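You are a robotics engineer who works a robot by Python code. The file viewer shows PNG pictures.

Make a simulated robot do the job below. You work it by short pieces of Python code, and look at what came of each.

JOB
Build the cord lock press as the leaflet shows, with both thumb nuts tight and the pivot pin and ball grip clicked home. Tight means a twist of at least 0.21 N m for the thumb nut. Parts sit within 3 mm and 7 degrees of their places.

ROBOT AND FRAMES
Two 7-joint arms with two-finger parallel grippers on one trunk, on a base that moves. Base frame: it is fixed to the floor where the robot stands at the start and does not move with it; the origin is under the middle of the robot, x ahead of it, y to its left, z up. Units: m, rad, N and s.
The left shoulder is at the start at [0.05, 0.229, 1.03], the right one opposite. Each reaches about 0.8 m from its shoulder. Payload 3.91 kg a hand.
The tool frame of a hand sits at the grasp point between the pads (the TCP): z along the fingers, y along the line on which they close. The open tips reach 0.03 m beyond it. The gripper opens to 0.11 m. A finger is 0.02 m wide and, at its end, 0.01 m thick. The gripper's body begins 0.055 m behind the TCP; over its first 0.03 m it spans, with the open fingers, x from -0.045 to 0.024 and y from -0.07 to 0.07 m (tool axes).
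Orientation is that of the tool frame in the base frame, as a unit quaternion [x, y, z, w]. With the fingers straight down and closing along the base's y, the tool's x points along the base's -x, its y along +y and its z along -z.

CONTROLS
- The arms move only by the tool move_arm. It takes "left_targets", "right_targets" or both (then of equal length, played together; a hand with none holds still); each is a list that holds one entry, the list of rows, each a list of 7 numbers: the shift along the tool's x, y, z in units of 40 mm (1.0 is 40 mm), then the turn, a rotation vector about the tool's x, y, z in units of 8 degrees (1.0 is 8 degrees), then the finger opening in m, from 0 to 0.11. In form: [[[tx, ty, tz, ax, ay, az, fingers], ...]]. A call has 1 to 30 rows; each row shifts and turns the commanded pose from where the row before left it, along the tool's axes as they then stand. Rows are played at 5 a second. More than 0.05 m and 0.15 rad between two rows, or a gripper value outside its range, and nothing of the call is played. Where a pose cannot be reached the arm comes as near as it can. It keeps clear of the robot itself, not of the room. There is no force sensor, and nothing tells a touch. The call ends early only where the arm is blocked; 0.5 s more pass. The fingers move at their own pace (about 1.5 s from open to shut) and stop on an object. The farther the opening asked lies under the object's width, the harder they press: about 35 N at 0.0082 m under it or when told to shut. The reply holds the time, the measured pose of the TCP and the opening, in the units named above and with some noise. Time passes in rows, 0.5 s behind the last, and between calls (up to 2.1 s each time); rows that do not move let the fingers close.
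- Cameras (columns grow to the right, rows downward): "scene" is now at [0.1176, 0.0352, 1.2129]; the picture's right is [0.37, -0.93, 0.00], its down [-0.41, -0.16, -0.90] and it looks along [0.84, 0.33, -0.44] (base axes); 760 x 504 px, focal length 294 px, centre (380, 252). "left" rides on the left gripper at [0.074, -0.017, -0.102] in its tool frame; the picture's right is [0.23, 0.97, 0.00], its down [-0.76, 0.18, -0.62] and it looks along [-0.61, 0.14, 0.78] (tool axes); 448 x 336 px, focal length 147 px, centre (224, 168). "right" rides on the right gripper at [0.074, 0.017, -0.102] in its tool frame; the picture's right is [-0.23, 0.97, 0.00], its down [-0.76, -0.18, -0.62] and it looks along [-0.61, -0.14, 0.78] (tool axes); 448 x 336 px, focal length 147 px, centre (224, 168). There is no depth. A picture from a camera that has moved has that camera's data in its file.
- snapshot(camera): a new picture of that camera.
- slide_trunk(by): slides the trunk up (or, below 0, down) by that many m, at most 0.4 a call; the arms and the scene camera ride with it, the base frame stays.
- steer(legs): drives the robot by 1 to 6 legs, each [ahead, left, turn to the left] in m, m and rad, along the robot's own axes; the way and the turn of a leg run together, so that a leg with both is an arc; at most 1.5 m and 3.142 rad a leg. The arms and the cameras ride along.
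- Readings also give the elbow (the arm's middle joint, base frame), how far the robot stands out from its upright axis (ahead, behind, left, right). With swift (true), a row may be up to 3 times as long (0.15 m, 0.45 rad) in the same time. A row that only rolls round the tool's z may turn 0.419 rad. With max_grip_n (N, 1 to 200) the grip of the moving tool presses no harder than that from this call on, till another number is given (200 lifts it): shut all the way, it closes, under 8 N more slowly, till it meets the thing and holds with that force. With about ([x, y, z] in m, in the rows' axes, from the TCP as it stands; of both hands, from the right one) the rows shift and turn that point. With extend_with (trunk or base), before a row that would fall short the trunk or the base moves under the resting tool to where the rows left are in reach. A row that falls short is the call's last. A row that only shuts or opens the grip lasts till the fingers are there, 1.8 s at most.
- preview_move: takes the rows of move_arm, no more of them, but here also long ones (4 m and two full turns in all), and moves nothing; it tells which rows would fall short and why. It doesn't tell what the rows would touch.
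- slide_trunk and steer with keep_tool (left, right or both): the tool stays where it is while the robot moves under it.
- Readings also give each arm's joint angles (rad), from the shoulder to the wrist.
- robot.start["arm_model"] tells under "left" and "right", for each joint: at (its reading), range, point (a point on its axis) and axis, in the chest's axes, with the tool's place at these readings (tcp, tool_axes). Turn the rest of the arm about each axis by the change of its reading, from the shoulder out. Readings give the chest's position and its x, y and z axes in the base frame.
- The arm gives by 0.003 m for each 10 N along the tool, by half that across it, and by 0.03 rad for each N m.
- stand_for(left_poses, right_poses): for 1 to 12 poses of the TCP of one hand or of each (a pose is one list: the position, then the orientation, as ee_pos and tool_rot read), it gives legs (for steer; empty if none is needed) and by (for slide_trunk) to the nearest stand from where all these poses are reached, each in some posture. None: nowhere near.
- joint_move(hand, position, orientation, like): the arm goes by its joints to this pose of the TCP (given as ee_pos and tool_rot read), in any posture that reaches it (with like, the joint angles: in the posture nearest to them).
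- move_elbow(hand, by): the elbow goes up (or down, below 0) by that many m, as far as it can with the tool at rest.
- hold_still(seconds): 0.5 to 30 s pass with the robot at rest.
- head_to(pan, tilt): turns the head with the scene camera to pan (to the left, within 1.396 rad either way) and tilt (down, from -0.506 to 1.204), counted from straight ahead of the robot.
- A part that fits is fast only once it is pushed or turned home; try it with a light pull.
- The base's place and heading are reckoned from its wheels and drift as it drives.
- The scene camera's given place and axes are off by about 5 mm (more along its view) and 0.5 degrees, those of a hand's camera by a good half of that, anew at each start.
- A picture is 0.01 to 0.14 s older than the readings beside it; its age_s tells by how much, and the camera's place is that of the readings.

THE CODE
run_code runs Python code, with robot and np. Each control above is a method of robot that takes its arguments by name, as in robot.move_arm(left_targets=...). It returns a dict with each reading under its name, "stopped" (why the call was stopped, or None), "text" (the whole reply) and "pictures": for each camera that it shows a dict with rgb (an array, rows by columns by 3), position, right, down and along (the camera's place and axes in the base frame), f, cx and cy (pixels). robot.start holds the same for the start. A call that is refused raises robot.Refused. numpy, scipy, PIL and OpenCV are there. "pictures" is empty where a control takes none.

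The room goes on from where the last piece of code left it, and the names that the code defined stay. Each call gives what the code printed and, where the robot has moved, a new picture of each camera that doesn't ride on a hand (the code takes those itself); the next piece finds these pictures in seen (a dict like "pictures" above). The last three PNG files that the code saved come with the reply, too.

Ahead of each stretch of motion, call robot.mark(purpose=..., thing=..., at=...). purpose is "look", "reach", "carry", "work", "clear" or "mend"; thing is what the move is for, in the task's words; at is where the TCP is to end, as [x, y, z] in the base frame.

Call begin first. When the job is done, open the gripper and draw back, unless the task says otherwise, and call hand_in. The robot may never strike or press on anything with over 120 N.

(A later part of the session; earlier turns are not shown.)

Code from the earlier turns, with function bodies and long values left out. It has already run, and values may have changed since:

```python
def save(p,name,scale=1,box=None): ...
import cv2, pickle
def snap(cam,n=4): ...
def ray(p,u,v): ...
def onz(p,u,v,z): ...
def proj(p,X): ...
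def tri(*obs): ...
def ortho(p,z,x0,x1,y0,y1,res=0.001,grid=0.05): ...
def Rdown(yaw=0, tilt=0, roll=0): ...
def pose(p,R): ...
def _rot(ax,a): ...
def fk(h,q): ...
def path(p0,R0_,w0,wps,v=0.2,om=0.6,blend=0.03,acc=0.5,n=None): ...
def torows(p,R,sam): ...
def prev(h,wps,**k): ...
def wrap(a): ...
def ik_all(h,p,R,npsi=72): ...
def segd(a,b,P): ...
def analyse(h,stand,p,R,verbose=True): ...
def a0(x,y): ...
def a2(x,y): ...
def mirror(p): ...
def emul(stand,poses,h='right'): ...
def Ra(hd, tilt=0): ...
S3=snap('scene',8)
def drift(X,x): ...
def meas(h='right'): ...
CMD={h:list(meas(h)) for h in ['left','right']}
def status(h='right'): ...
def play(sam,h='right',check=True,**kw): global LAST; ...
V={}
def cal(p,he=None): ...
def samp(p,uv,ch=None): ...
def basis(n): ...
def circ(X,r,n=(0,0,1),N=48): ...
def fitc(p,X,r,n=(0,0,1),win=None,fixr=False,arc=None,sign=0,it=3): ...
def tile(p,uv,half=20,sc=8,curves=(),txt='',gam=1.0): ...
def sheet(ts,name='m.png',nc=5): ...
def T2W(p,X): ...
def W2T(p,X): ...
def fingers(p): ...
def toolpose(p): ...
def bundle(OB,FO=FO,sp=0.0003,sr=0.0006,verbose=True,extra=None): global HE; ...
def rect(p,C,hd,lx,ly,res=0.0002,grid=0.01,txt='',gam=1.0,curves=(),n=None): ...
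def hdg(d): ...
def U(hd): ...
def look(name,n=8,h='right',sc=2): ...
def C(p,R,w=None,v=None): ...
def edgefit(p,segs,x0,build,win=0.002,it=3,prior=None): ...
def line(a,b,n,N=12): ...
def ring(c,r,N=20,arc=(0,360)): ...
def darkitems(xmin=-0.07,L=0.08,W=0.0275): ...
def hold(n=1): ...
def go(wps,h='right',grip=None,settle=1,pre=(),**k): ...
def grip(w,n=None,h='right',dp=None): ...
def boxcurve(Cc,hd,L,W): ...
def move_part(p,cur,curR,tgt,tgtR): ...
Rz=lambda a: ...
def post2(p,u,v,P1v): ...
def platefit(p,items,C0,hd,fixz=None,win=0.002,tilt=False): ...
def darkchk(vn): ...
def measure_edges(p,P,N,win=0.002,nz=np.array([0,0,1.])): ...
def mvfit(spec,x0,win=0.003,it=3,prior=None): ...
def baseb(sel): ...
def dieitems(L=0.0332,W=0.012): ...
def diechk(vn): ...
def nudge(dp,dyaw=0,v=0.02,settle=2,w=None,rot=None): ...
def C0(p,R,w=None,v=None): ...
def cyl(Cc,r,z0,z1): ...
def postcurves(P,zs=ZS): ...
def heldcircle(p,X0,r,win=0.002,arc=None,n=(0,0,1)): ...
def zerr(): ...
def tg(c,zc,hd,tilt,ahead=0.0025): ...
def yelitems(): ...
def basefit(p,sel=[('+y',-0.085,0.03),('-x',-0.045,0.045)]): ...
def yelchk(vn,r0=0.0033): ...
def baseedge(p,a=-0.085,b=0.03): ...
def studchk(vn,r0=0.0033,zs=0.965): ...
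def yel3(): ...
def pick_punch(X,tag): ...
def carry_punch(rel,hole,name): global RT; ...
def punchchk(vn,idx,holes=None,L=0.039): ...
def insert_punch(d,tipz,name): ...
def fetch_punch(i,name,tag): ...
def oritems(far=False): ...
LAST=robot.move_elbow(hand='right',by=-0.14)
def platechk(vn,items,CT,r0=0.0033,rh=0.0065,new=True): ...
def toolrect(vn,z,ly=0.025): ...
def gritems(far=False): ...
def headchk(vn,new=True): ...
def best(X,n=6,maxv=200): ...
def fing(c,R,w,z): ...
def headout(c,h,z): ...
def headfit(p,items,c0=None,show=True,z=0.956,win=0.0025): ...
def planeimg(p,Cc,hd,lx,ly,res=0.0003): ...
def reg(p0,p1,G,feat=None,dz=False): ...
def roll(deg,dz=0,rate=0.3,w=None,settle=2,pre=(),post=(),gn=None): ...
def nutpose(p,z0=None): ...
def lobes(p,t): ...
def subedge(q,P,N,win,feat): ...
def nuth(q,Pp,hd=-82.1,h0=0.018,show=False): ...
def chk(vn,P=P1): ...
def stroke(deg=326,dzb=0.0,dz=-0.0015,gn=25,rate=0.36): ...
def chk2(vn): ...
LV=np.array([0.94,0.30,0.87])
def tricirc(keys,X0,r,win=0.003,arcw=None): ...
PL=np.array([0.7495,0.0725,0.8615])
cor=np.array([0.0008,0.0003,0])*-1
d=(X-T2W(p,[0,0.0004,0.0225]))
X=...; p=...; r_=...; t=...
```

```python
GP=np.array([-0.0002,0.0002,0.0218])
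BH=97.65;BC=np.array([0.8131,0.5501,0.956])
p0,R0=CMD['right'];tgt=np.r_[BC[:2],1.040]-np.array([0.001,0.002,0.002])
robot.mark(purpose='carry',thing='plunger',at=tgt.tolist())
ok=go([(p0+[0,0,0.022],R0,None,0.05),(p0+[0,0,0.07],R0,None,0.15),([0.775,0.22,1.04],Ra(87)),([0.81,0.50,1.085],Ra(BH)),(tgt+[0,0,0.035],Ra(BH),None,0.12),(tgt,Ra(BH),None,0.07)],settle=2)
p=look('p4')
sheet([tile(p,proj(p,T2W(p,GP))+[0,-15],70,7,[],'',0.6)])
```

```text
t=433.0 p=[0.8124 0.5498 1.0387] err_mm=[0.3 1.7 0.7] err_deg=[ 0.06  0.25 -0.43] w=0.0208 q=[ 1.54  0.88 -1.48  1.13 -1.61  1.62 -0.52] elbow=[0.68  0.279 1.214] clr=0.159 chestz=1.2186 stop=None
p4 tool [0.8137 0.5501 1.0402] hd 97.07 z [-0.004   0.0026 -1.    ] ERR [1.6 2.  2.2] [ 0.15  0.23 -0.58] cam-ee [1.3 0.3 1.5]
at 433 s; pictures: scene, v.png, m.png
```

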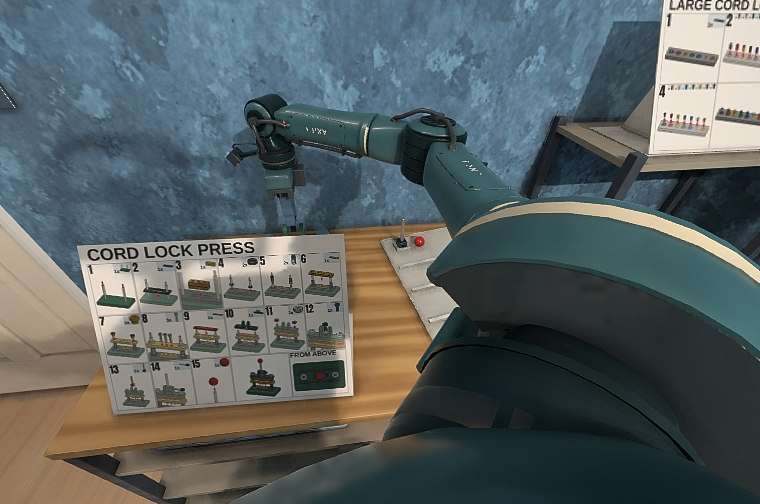

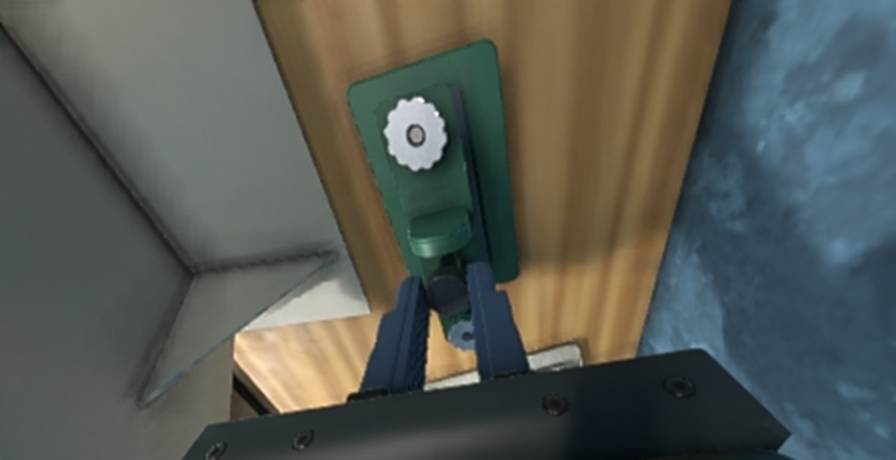

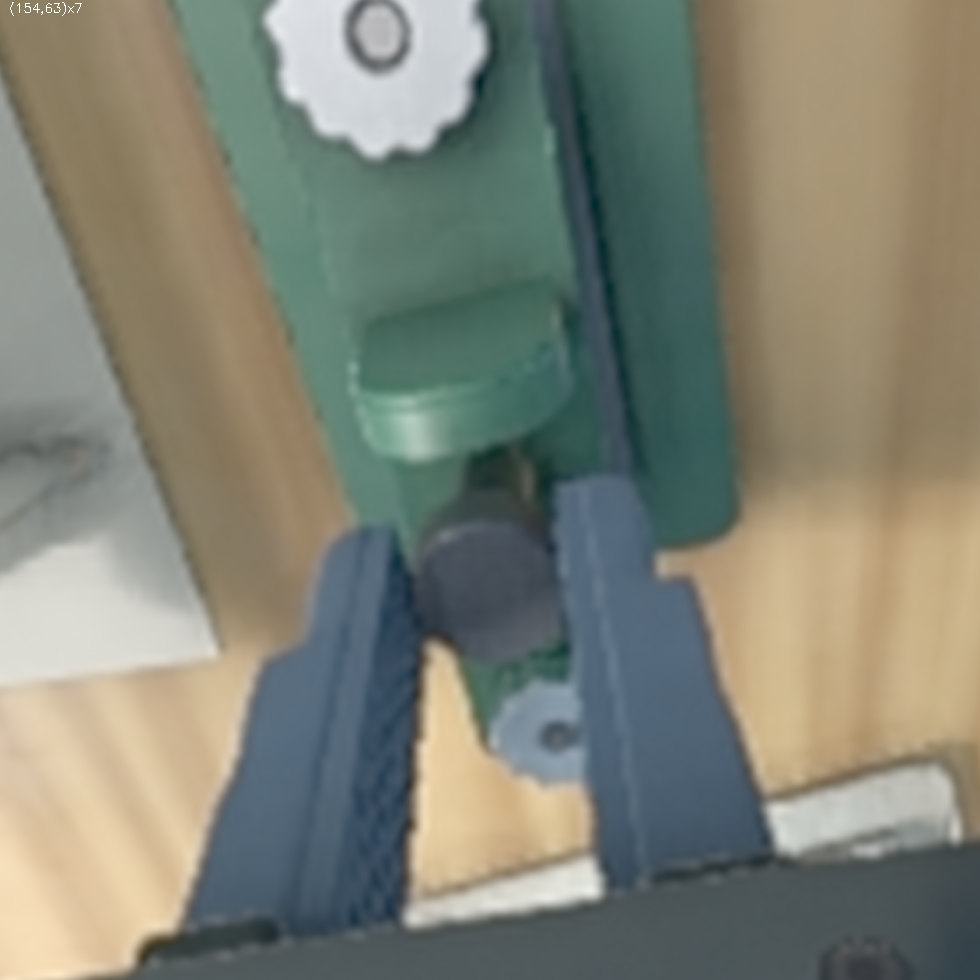

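```python
def nuts(p,zt=0.9716,near=True,show=True):
    Xf,r_,e=fitc(p,np.r_[0.8048,0.6115,zt],0.0136,win=0.004);Xf,r_,e=fitc(p,Xf,0.0136,win=0.002);Xb,rb,e2=fitc(p,Xf,0.0044,win=0.0009)
    out=[Xf];cv=[circ(Xf,r_),circ(Xb,rb)];print('far',Xf.round(4),round(r_*1e3,2),Xb.round(4),round(rb*1e3,2))
    if near:
        Xn,rn,e=fitc(p,Xf-U(BH)*0.124,0.0042,win=0.003,sign=1);Xn,rn,e=fitc(p,Xn,0.0042,win=0.0015,sign=1);print('near',Xn.round(4),round(rn*1e3,2),'dist',np.linalg.norm(Xn-Xf).round(4),'hd',round(hdg(Xf-Xn),2));out.append(Xn)
    if show: sheet([tile(p,proj(p,Xf),24,10,cv,'',0.7)]+([tile(p,proj(p,Xn),12,20,[circ(Xn,rn),circ(Xn,0.0136)],'',0.7)] if near else []))
    return out
Xf,Xn=nuts(p)
Hc=Xf-U(hdg(Xf-Xn))*0.0618;print('hole',Hc.round(4),'plunger',T2W(p,GP).round(4),'off',((Hc-T2W(p,GP))*1000).round(1))
X,r_,e=fitc(p,T2W(p,GP),0.0108,win=0.002,fixr=True,arc=(200,355));print(W2T(p,X)*1000)
q=cal(V['f7']);cv2.imwrite('t.png',rect(q,BC,BH,0.085,0.03,0.00012,gam=0.5)[...,::-1])
```

```text
far [0.8047 0.6109 0.9716] 14.01 [0.8047 0.611  0.9716] 4.62
near [0.8215 0.4881 0.9716] 4.11 dist 0.1239 hd 97.79
hole [0.813  0.5497 0.9716] plunger [0.8138 0.55   1.0184] off [ -0.8  -0.4 -46.8]
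[-0.55218421  0.32646503 21.79844784]
at 433 s; pictures: m.png, t.png
```

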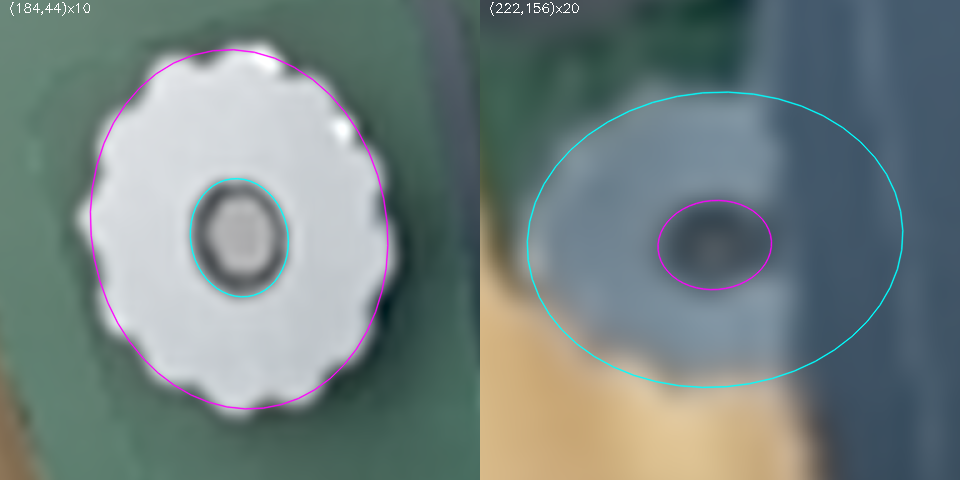

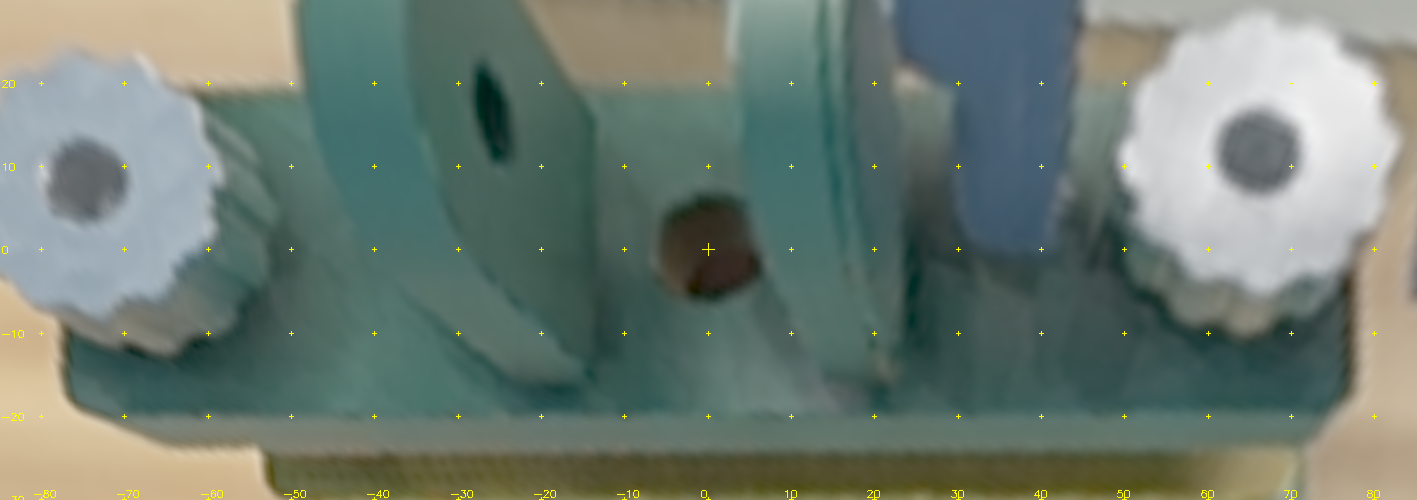

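```python
robot.mark(purpose='carry',thing='plunger',at=[0.813,0.5497,0.992])
nudge([-0.0006,-0.0003,-0.024],dyaw=0.6,v=0.03)
p=look('p5',sc=0);print(zerr())
Xf,=nuts(p,near=False,show=False);Hc=Xf-U(97.75)*0.0618;print('off',((Hc-T2W(p,GP+[-0.0002,0,0.03]))*1000).round(1))
sheet([tile(p,proj(p,T2W(p,GP))+[0,-15],70,7,[],'',0.6)])
```

```text
t=434.7 p=[0.8124 0.5495 1.0163] err_mm=[0.9 1.7 2.3] err_deg=[ 0.06  0.25 -0.46] w=0.0208 q=[ 1.5   0.89 -1.49  1.14 -1.62  1.58 -0.53] elbow=[0.679 0.28  1.204] clr=0.146 chestz=1.2186 stop=None
p5 tool [0.8133 0.5486 1.0169] hd 97.59 z [-0.0042  0.0027 -1.    ] ERR [1.8 0.8 2.9] [ 0.15  0.24 -0.66] cam-ee [ 0.9 -0.9  0.6]
2.2999999999999687
far [0.8051 0.6096 0.9716] 13.88 [0.8051 0.6096 0.9716] 4.62
off [0.1 0.  6.5]
at 435 s; pictures: scene, m.png
```

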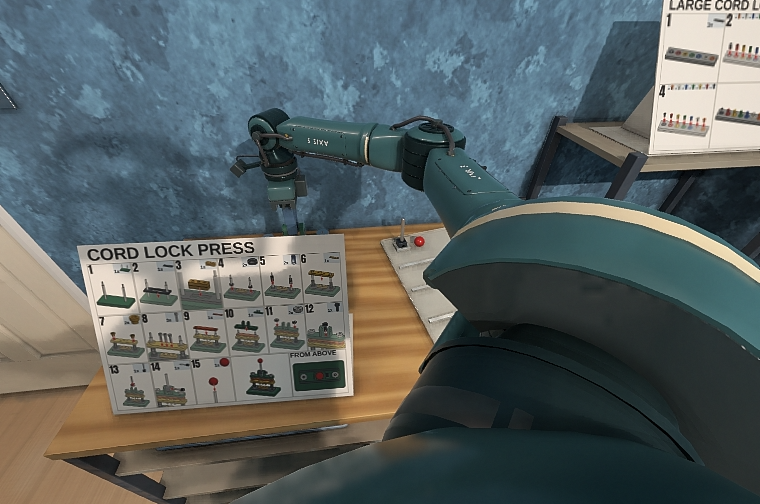

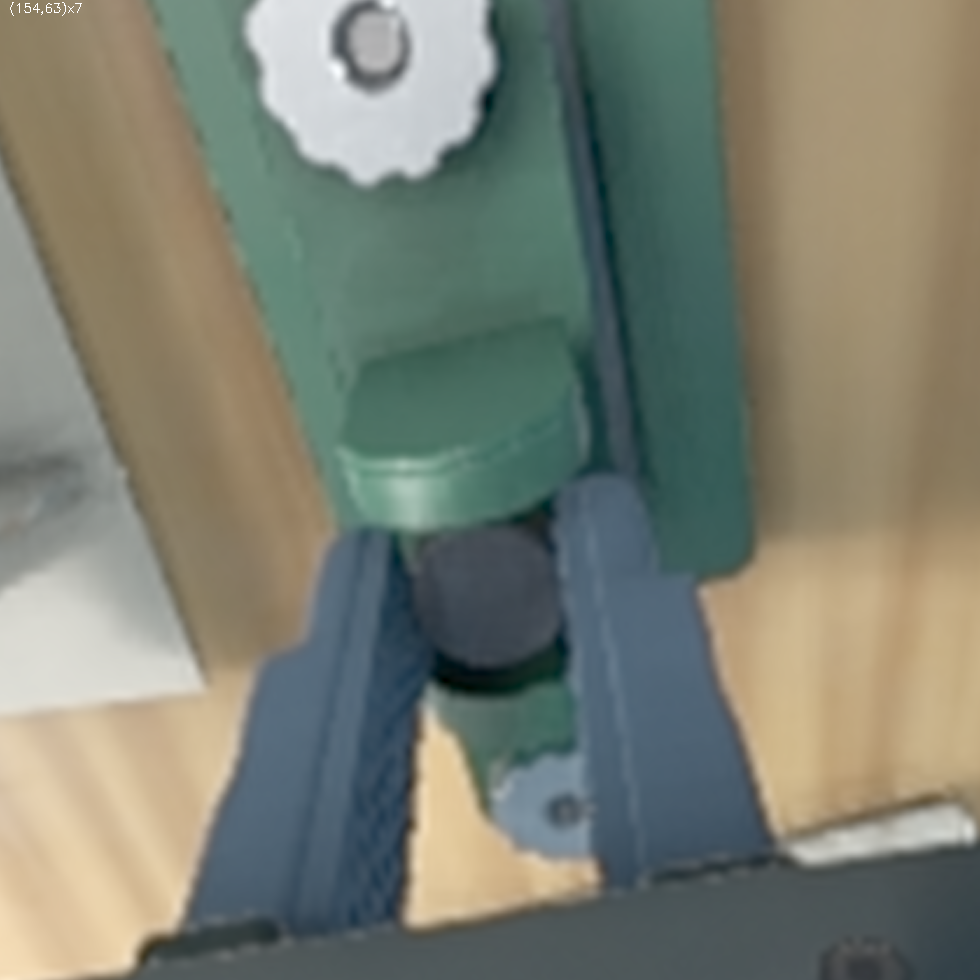

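```python
T=[]
for k in ('p3','p4','p5'):
    q=cal(V[k]);T.append(tile(q,[224,147],20,14,[circ(T2W(q,GP),0.0108)],k,0.5))
sheet(T,nc=3)
```

```text
at 435 s; pictures: m.png
```

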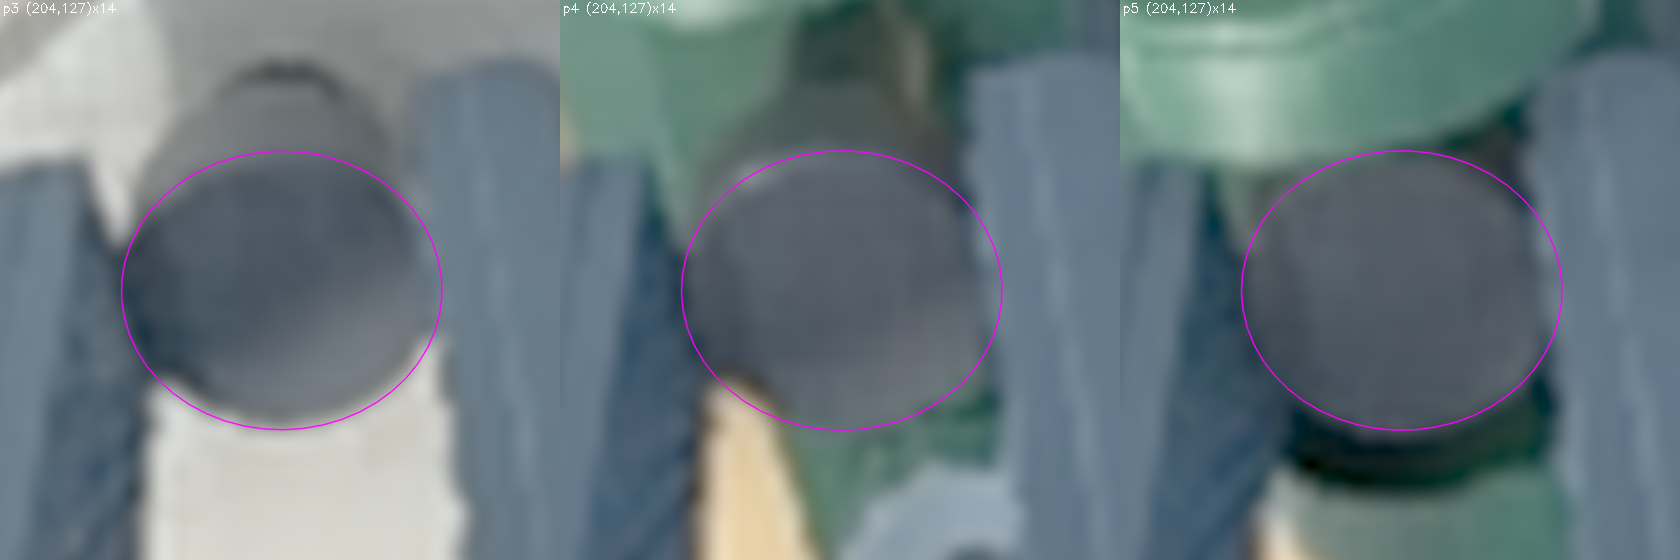

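```python
nudge([0,0.0002,-0.011],v=0.014,settle=0)
z=zerr();print(z)
if z<4.6:
    nudge([0,0,-0.012],v=0.016,settle=1);z=zerr();print(z)
p=look('p6',sc=0)
sheet([tile(p,proj(p,T2W(p,GP))+[0,-15],60,7,[circ(T2W(p,GP),0.0108)],'',0.6)])
```

```text
t=435.8 p=[0.8128 0.5504 1.0073] err_mm=[1.3 2.4 4.3] err_deg=[ 0.06  0.25 -0.46] w=0.0208 q=[ 1.48  0.88 -1.49  1.13 -1.62  1.56 -0.53] elbow=[0.679 0.282 1.202] clr=0.142 chestz=1.2186 stop=None
4.2999999999999705
t=436.8 p=[0.8121 0.5494 0.9932] err_mm=[0.6 1.4 2.2] err_deg=[-0.   -0.   -0.55] w=0.0208 q=[ 1.46  0.89 -1.5   1.14 -1.63  1.53 -0.53] elbow=[0.68  0.282 1.197] clr=0.135 chestz=1.2186 stop=None
2.1999999999998687
p6 tool [0.8107 0.5513 0.9948] hd 97.57 z [-1.8e-03 -7.0e-04 -1.0e+00] ERR [-0.8  3.3  3.8] [-0.04  0.1  -0.68] cam-ee [-1.4  1.9  1.6]
at 437 s; pictures: scene, m.png
```

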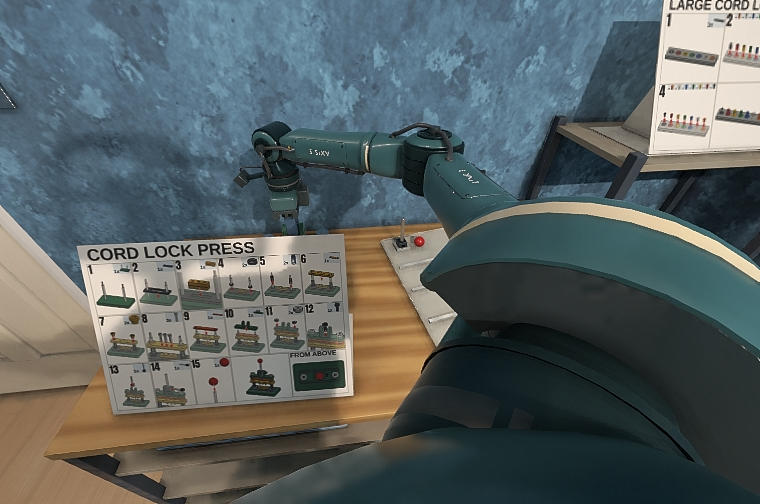

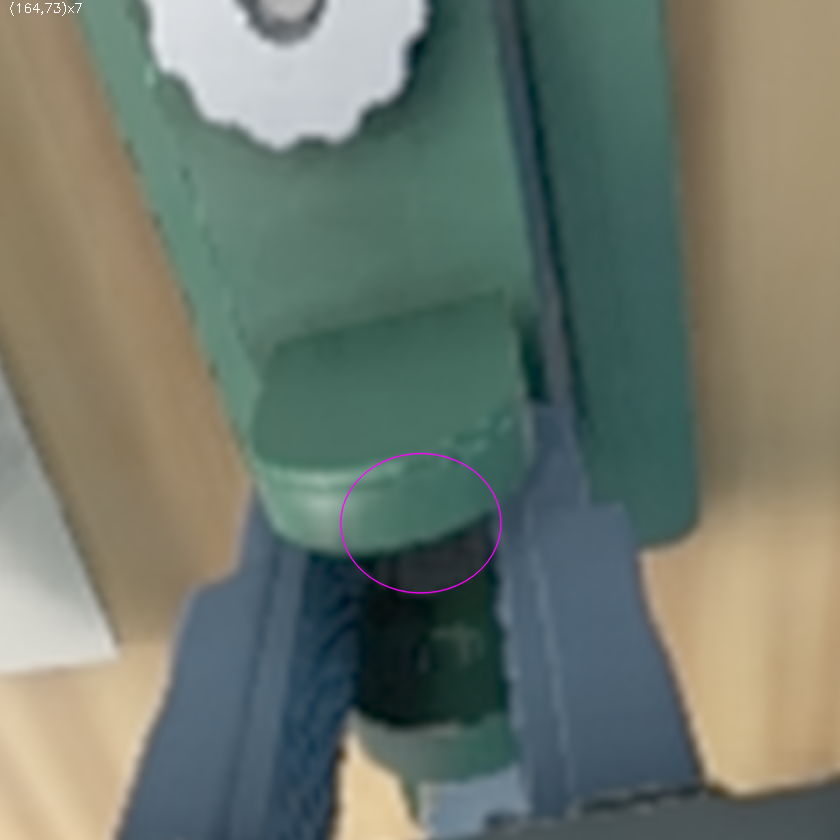

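```python
nudge([0,0,-0.004],v=0.014,settle=1);print(zerr())
p=look('p7',sc=0)
print(best(LV,20,260))
T=[]
for k,hf in (('f1',40),('f3',48),('v2',48),('v1',40),('a10',40),('a5',40)):
    q=cal(V[k]);T.append(tile(q,proj(q,LV-[0,0,0.01]),hf,int(300/hf),[],k,0.55))
n=max(t.shape[0] for t in T);T=[cv2.copyMakeBorder(t,0,n-t.shape[0],0,n-t.shape[1],0) for t in T]
sheet(T,nc=3)
```

```text
t=437.5 p=[0.8125 0.5501 0.9896] err_mm=[1.  2.1 2.6] err_deg=[-0.1   0.24 -0.55] w=0.0206 q=[ 1.45  0.88 -1.5   1.13 -1.63  1.52 -0.54] elbow=[0.679 0.282 1.193] clr=0.132 chestz=1.2186 stop=None
2.5999999999999357
p7 tool [0.813  0.5517 0.9912] hd 97.58 z [-2.7e-03  8.0e-04 -1.0e+00] ERR [1.5 3.7 4.2] [ 0.04  0.15 -0.67] cam-ee [0.5 1.6 1.6]
[(0.217, 'f2', 31, 113, [58.0, 215.0]), (0.217, 'f3', 31, 113, [58.0, 215.0]), (0.231, 'f1', 37, 112, [89.0, 200.0]), (0.233, 'v2', 33, 85, [47.0, 121.0]), (0.251, 'v1', 39, 85, [81.0, 124.0]), (0.258, 'h2', 28, 95, [41.0, 241.0]), (0.26, 'u2', 30, 70, [30.0, 59.0]), (0.265, 'v5', 39, -59, [411.0, 249.0]), (0.273, 'h1', 33, 95, [71.0, 226.0]), (0.274, 'u1', 36, 71, [68.0, 77.0]), (0.286, 'h6', 43, -60, [382.0, 234.0]), (0.287, 'h5', 44, -60, [382.0, 234.0]), (0.3, 's5', 45, -60, [360.0, 241.0]), (0.309, 's4', 48, -60, [352.0, 235.0]), (0.313, 'v4', 49, -59, [359.0, 219.0]), (0.313, 'h4', 48, -60, [360.0, 222.0]), (0.317, 'e2', 22, 84, [55.0, 216.0]), (0.319, 'a10', 44, -40, [67.0, 100.0]), (0.322, 'a6', 45, -40, [70.0, 100.0]), (0.324, 'e1', 25, 93, [94.0, 218.0])]
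at 438 s; pictures: scene, m.png
```

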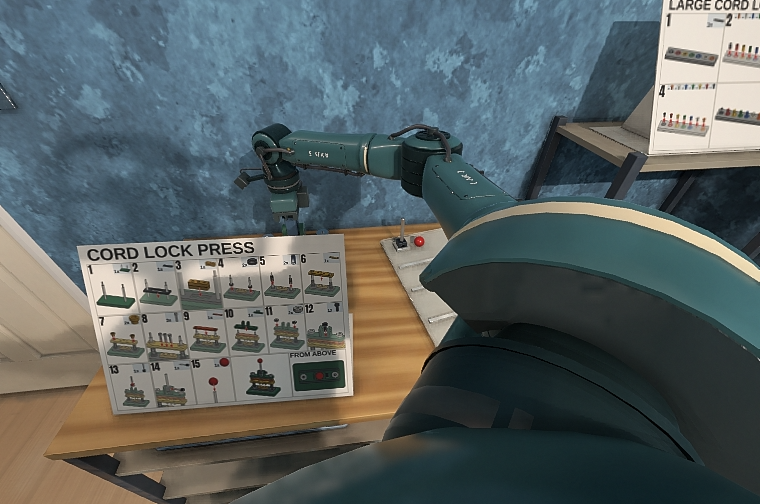

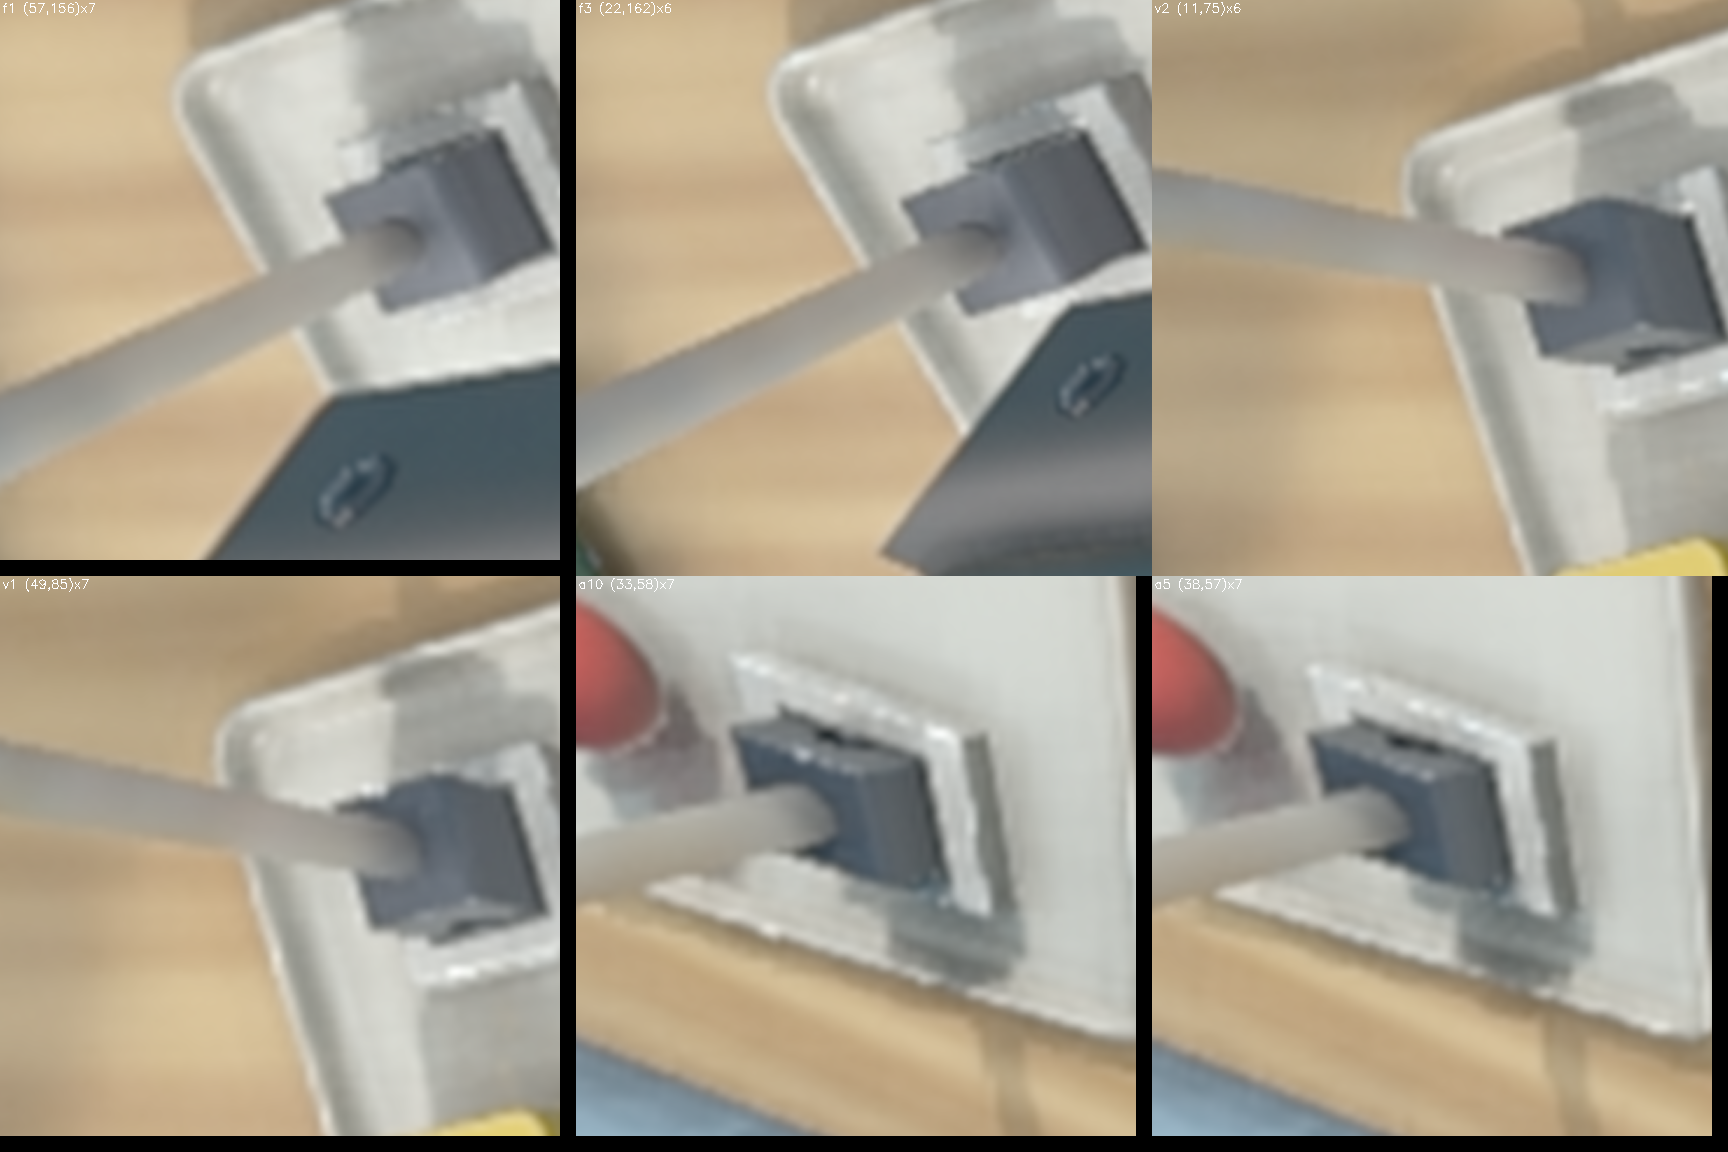

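```python
a10,f3,v2=cal(V['a10']),cal(V['f3']),cal(V['v2'])
cs={}
cs['--']=tri((a10,55.7,80.7),(f3,102.7,209.5),(v2,92.3,129.2))
cs['-+']=tri((a10,74.7,86.0),(f3,87.3,215),(v2,76.2,134.2))
cs['++']=tri((a10,76.7,102.1),(f3,76.5,195.3),(v2,69.8,113.7))
cs['+-']=tri((f3,93.5,189.5),(v2,86.2,108.3))
for k,v in cs.items(): print(k,v[0].round(4),v[1])
print(np.linalg.norm(cs['--'][0]-cs['-+'][0]),np.linalg.norm(cs['++'][0]-cs['-+'][0]),hdg(cs['++'][0]-cs['-+'][0]),hdg(cs['-+'][0]-cs['--'][0]))
LB=(cs['--'][0]+cs['++'][0])/2;print(LB)
al=best(LB,200,330);print([o for o in al if -45<o[3]<75])
T=[]
for k in ('a4','a5','a10','f1','v1','h4'):
    q=cal(V[k]);X=np.r_[LB[:2],0.945];uv=proj(q,X);print(k,uv.round(1));T.append(tile(q,uv,30,8,[circ(X,0.005)],k,0.6))
sheet(T,nc=3)
```

```text
-- [0.9353 0.2723 0.8503] [array([0.1, 0.7]), array([ 1.1, -0. ]), array([-0.5,  0.4])]
-+ [0.928  0.2939 0.8493] [array([-0.1,  1. ]), array([ 1. , -0.5]), array([-0.2,  1.2])]
++ [0.9511 0.2993 0.8501] [array([0.1, 0.7]), array([1.1, 0.2]), array([-0.2,  0.3])]
+- [0.958  0.279  0.8495] [array([ 0.3, -0.1]), array([-0.3, -0. ])]
0.022798870127822085 0.023740704892644328 13.178997416885064 108.56213725391731
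[0.94320442 0.28582184 0.85021225]
[(0.261, 'u2', 36, 68, [66.0, 67.0]), (0.276, 'u1', 41, 69, [95.0, 82.0]), (0.341, 'a10', 45, -42, [67.0, 93.0]), (0.344, 'a6', 46, -42, [70.0, 93.0]), (0.347, 'a5', 46, -42, [72.0, 91.0]), (0.35, 'r2', 18, 70, [104.0, 252.0]), (0.375, 'r1', 27, 70, [127.0, 220.0]), (0.376, 'a4', 50, -43, [87.0, 85.0]), (0.395, 'k2', 20, 53, [41.0, 221.0]), (0.406, 'k1', 25, 53, [61.0, 205.0]), (0.425, 'l2', 19, 49, [16.0, 220.0]), (0.437, 'l1', 23, 50, [39.0, 206.0]), (0.466, 'g2', 14, 55, [24.0, 250.0]), (0.479, 'g1', 19, 55, [47.0, 227.0])]
a4 [29.6 98.4]
a5 [ -3.4 109.7]
a10 [-14.2 112.8]
f1 [ -7.8 247.9]
v1 [-20.  100.1]
h4 [429.5 268.6]
at 438 s; pictures: m.png
```

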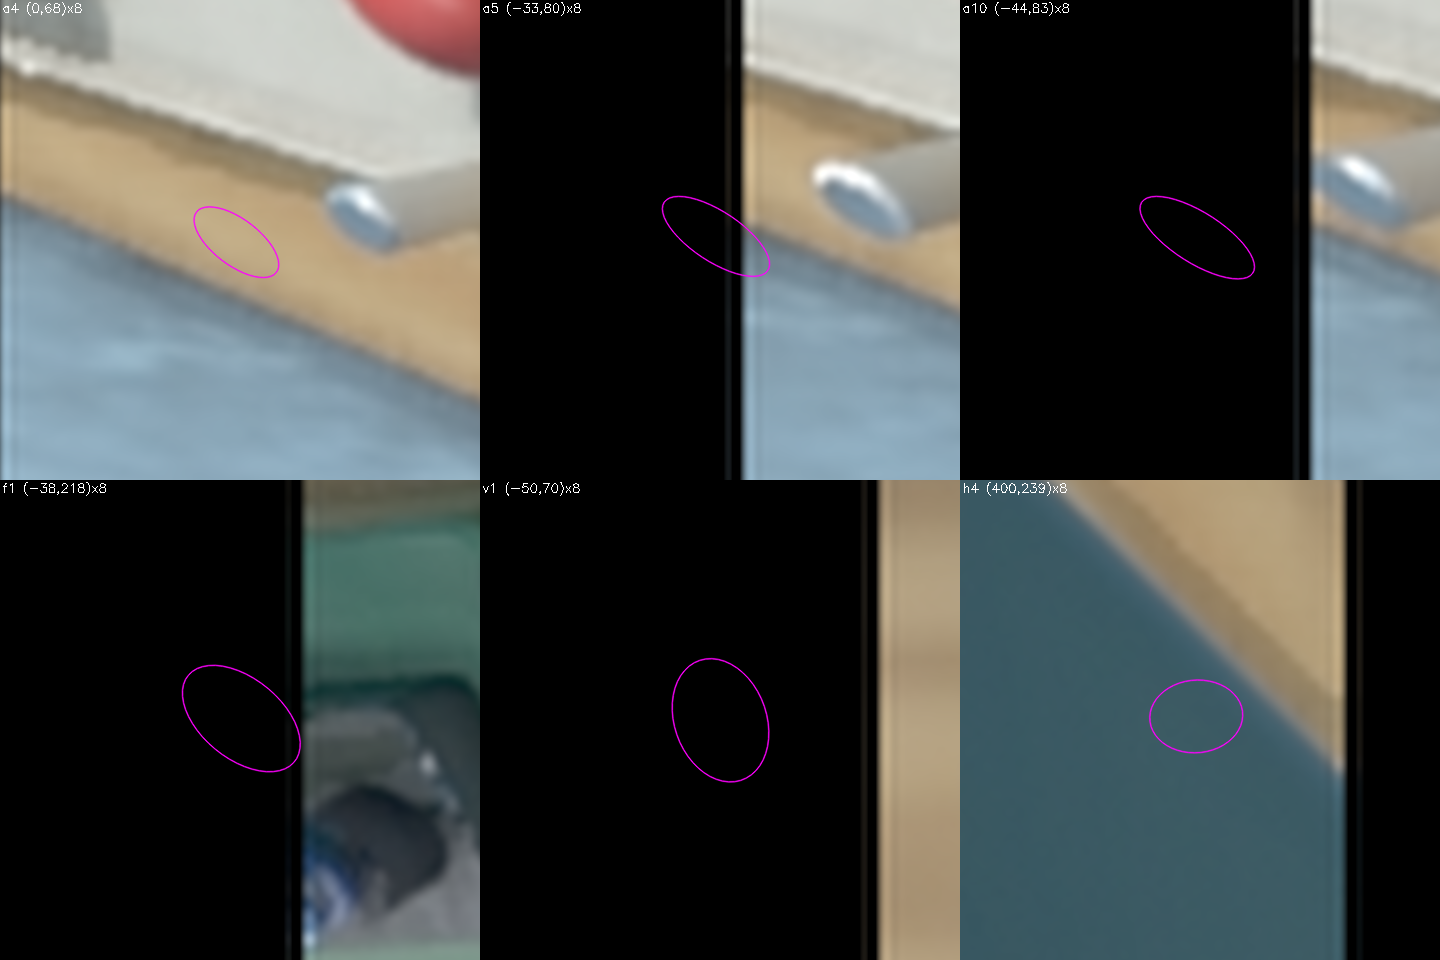

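```python
print(tri((cal(V['a4']),45.2,95.2),(cal(V['a5']),14.5,105),(cal(V['f1']),30.5,229)))
hL=16.0;cf=LB-U(hL)*0.012;cf[2]=0.84
T=[]
for k in ('a10','v2','u2','u1','a4'):
    q=cal(V[k]);T.append(rect(q,cf,0,0.024,0.018,0.0001,grid=0.005,txt=k,gam=0.5,n=(-U(hL+90),np.array([0,0,1.]))))
for k in ('f3','v2'):
    q=cal(V[k]);T.append(rect(q,LB,hL,0.024,0.018,0.0001,grid=0.005,txt=k+' top',gam=0.5))
T.append(rect(S3,cf,0,0.024,0.018,0.0001,grid=0.005,txt='S3',gam=0.5,n=(-U(hL+90),np.array([0,0,1.]))))
sheet(T,nc=4)
```

```text
(array([0.94348071, 0.28596475, 0.92697415]), [array([-1.2,  0.1]), array([1.7, 0.1]), array([0.1, 0.3])])
at 438 s; pictures: m.png
```

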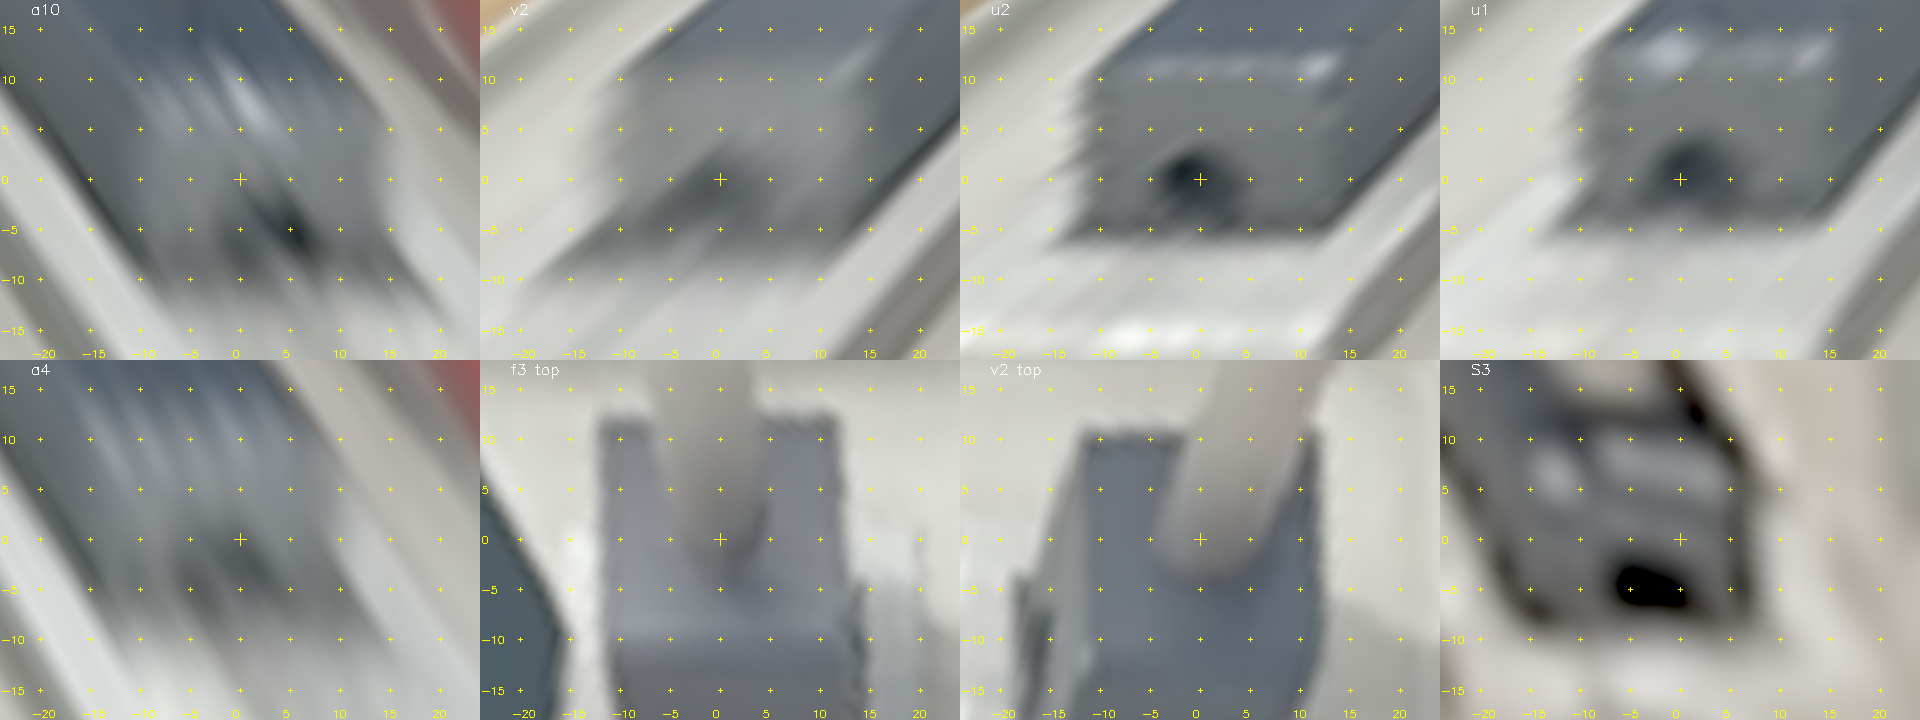

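```python
robot.mark(purpose='clear',thing='plunger',at=[0.813,0.550,1.045])
p0,R0=CMD['right']
ok=go([(p0+[0,0,0.06],R0,0.031,0.10)],pre=[(p0,R0,0.030)],settle=0,grip=200)
LB=np.array([0.9433,0.2859,0.850])
hov=np.r_[LB[:2],0.955]-np.array([0.001,0.002,0.002])
if ok:
    robot.mark(purpose='reach',thing='cam lever',at=hov.tolist())
    ok=go([([0.85,0.45,1.055],Ra(70),0.032),(hov+[0,0,0.04],Ra(16),0.032),(hov,Ra(16),0.032,0.08)],om=0.68,settle=2)
    p=look('c1')
    sheet([tile(p,proj(p,LB),30,10,[circ(LB,0.0045),circ(LB+[0,0,0.077],0.0045)],'',0.6),rect(p,LB,16,0.03,0.03,0.0001,grid=0.005,gam=0.6)])
```

```text
t=439.6 p=[0.8114 0.5499 1.0508] err_mm=[-0.1  1.9  3.8] err_deg=[-0.09  0.07 -0.55] w=0.0308 q=[ 1.58  0.89 -1.51  1.15 -1.59  1.64 -0.52] elbow=[0.679 0.279 1.222] clr=0.167 chestz=1.2180 stop=None
t=443.3 p=[0.9405 0.2859 0.9556] err_mm=[-1.8  2.   2.6] err_deg=[-0.02  0.11 -0.26] w=0.0308 q=[ 1.33  1.25 -1.49  0.81 -1.52  1.42  0.2 ] elbow=[0.668 0.168 1.191] clr=0.258 chestz=1.2180 stop=None
c1 tool [0.9404 0.2865 0.9564] hd 15.72 z [-4.9e-03 -2.0e-04 -1.0e+00] ERR [-1.9  2.6  3.4] [-0.01  0.28 -0.28] cam-ee [-0.1  0.6  0.8]
at 443 s; pictures: scene, v.png, m.png
```

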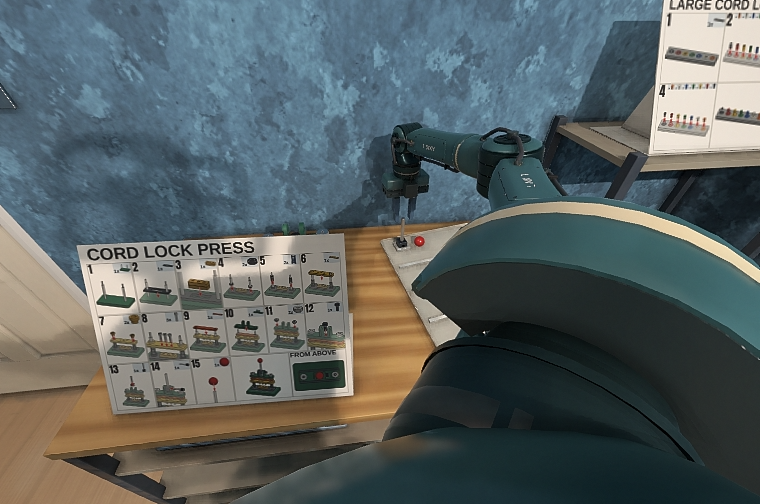

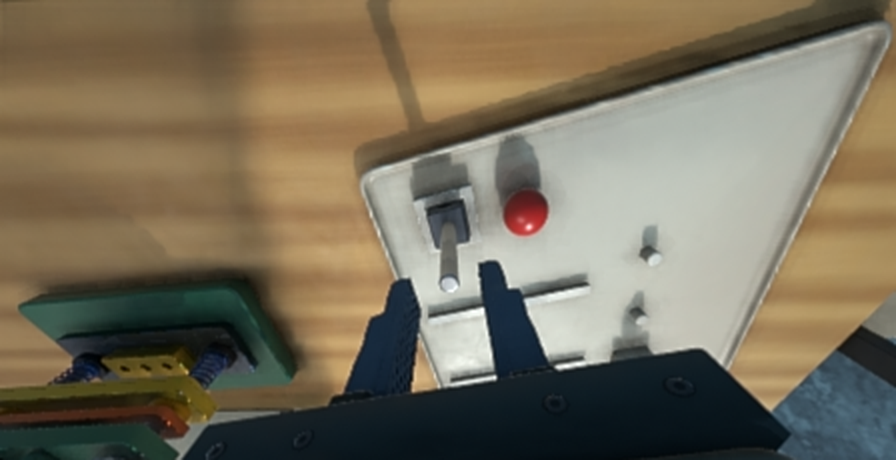

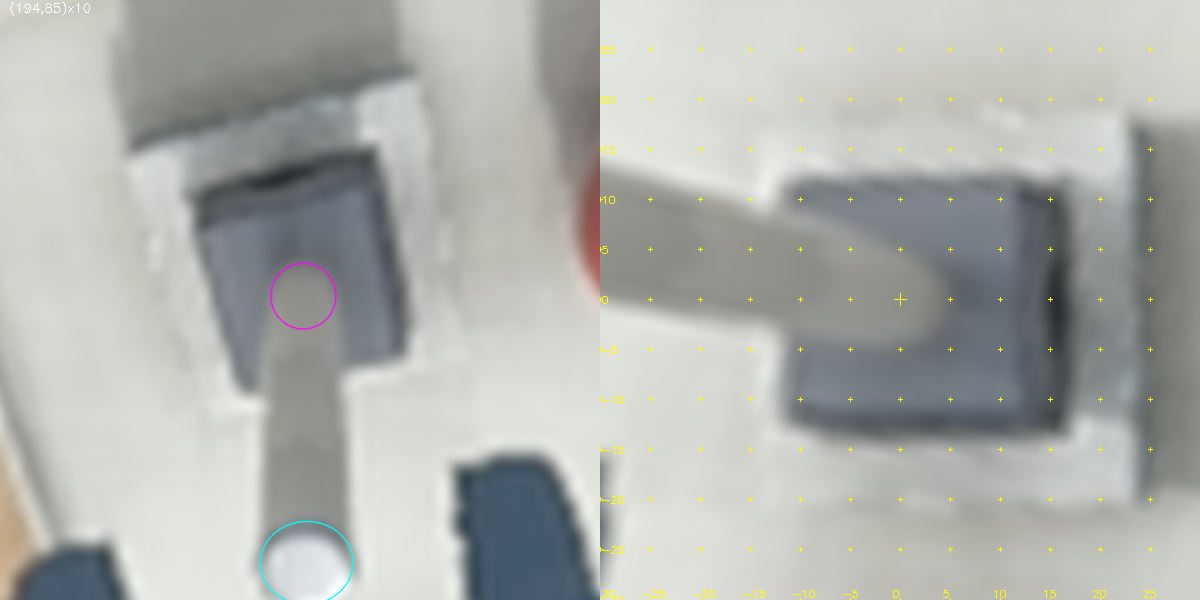

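```python
LB=LB+U(16)*0.0005+U(106)*0.0003
robot.mark(purpose='reach',thing='cam lever',at=[LB[0],LB[1],0.897])
cor=np.array([-0.0008,0,0])
go([C(np.r_[LB[:2],0.925]+cor,Ra(16.4),0.026,0.08),C(np.r_[LB[:2],0.897]+cor,Ra(16.4),0.022,0.06)],settle=2)
p=look('c2',sc=0)
sheet([tile(p,proj(p,LB)+[0,20],50,6,[circ(LB,0.0045),circ(LB+[0,0,0.077],0.0045)],'',0.6),rect(p,np.r_[p['tp'][:2],0.85],hdg(p['tR'].apply([1,0,0])),0.03,0.03,0.0001,grid=0.005,gam=0.6)])
```

```text
t=444.8 p=[0.9424 0.2848 0.8962] err_mm=[-2.4  1.1  2.6] err_deg=[ 0.04 -0.06 -0.47] w=0.0218 q=[ 1.19  1.17 -1.49  0.68 -1.45  1.28  0.13] elbow=[0.671 0.184 1.169] clr=0.239 chestz=1.2180 stop=None
c2 tool [0.9425 0.2842 0.8953] hd 16.22 z [ 4.7e-03 -9.0e-04 -1.0e+00] ERR [-2.4  0.5  1.7] [-0.06  0.01 -0.46] cam-ee [ 0.1 -0.6 -0.9]
at 445 s; pictures: scene, m.png
```

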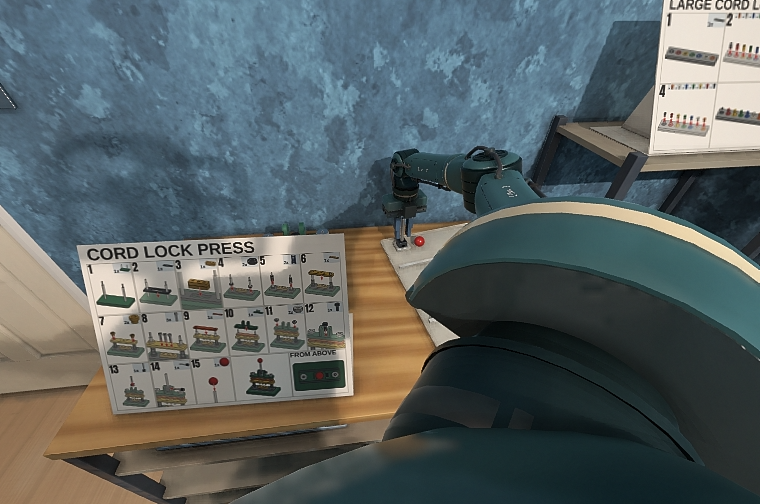

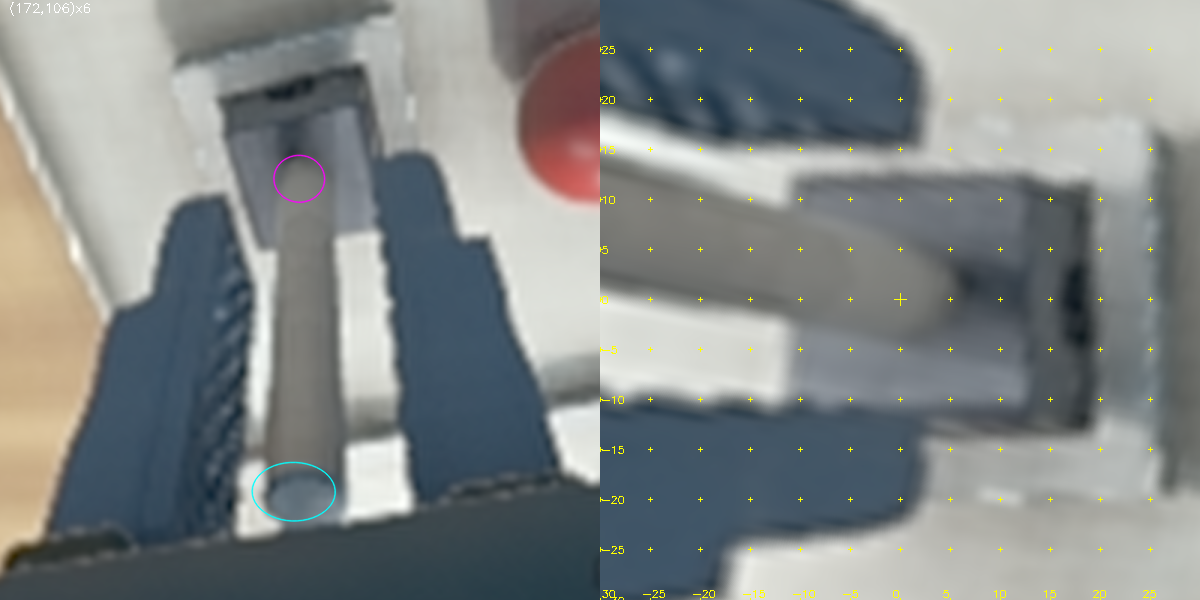

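```python
grip(0.0,200)
p=look('c3',sc=0);print(W2T(p,np.r_[p['tp'][:2],0.85]))
i0=rect(p,np.r_[p['tp'][:2],0.85],hdg(p['tR'].apply([1,0,0])),0.03,0.03,0.0001,grid=0.005,gam=0.6)
if 0.006<LAST['right_width']<0.011:
    BH=97.75;BC=np.array([0.8130,0.5497,0.956])
    p0,R0=CMD['right'];tgt=np.r_[BC[:2],1.077]-np.array([0.0005,0.002,0.002])-U(BH)*0.001
    robot.mark(purpose='carry',thing='cam lever',at=tgt.tolist())
    ok=go([(p0+[0,0,0.018],R0,None,0.05),(p0+[-0.002,0,0.08],R0,None,0.15),([0.885,0.39,1.08],Ra(55)),(tgt+[0.004,-0.012,0.018],Ra(BH+0.5)),(tgt,Ra(BH+0.5),None,0.08)],om=0.68,settle=2)
    p=look('c4')
    sheet([i0,tile(p,proj(p,T2W(p,[0,0,0.045]))+[0,-10],60,7,[],'',0.6)])
```

```text
t=445.6 p=[0.9424 0.285  0.8963] err_mm=[-2.4  1.3  2.7] err_deg=[ 0.04 -0.06 -0.47] w=0.0096 q=[ 1.19  1.17 -1.49  0.69 -1.45  1.28  0.13] elbow=[0.671 0.184 1.169] clr=0.239 chestz=1.2180 stop=None
c3 tool [0.9426 0.2844 0.8954] hd 16.22 z [ 4.8e-03 -3.0e-04 -1.0e+00] ERR [-2.3  0.7  1.8] [-0.03  0.   -0.46] cam-ee [ 0.2 -0.6 -0.9]
[-2.06547796e-04 -7.64788111e-05  4.54365767e-02]
t=450.3 p=[0.8136 0.5496 1.0805] err_mm=[1.  2.9 5.5] err_deg=[ 0.08  0.09 -0.3 ] w=0.0096 q=[ 1.62  0.88 -1.48  1.12 -1.6   1.7  -0.54] elbow=[0.68  0.283 1.232] clr=0.183 chestz=1.2182 stop=None
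c4 tool [0.813  0.5501 1.0815] hd 97.93 z [-0.0034 -0.0017 -1.    ] ERR [0.4 3.4 6.5] [-0.1   0.19 -0.32] cam-ee [-0.6  0.5  1. ]
at 450 s; pictures: scene, v.png, m.png
```

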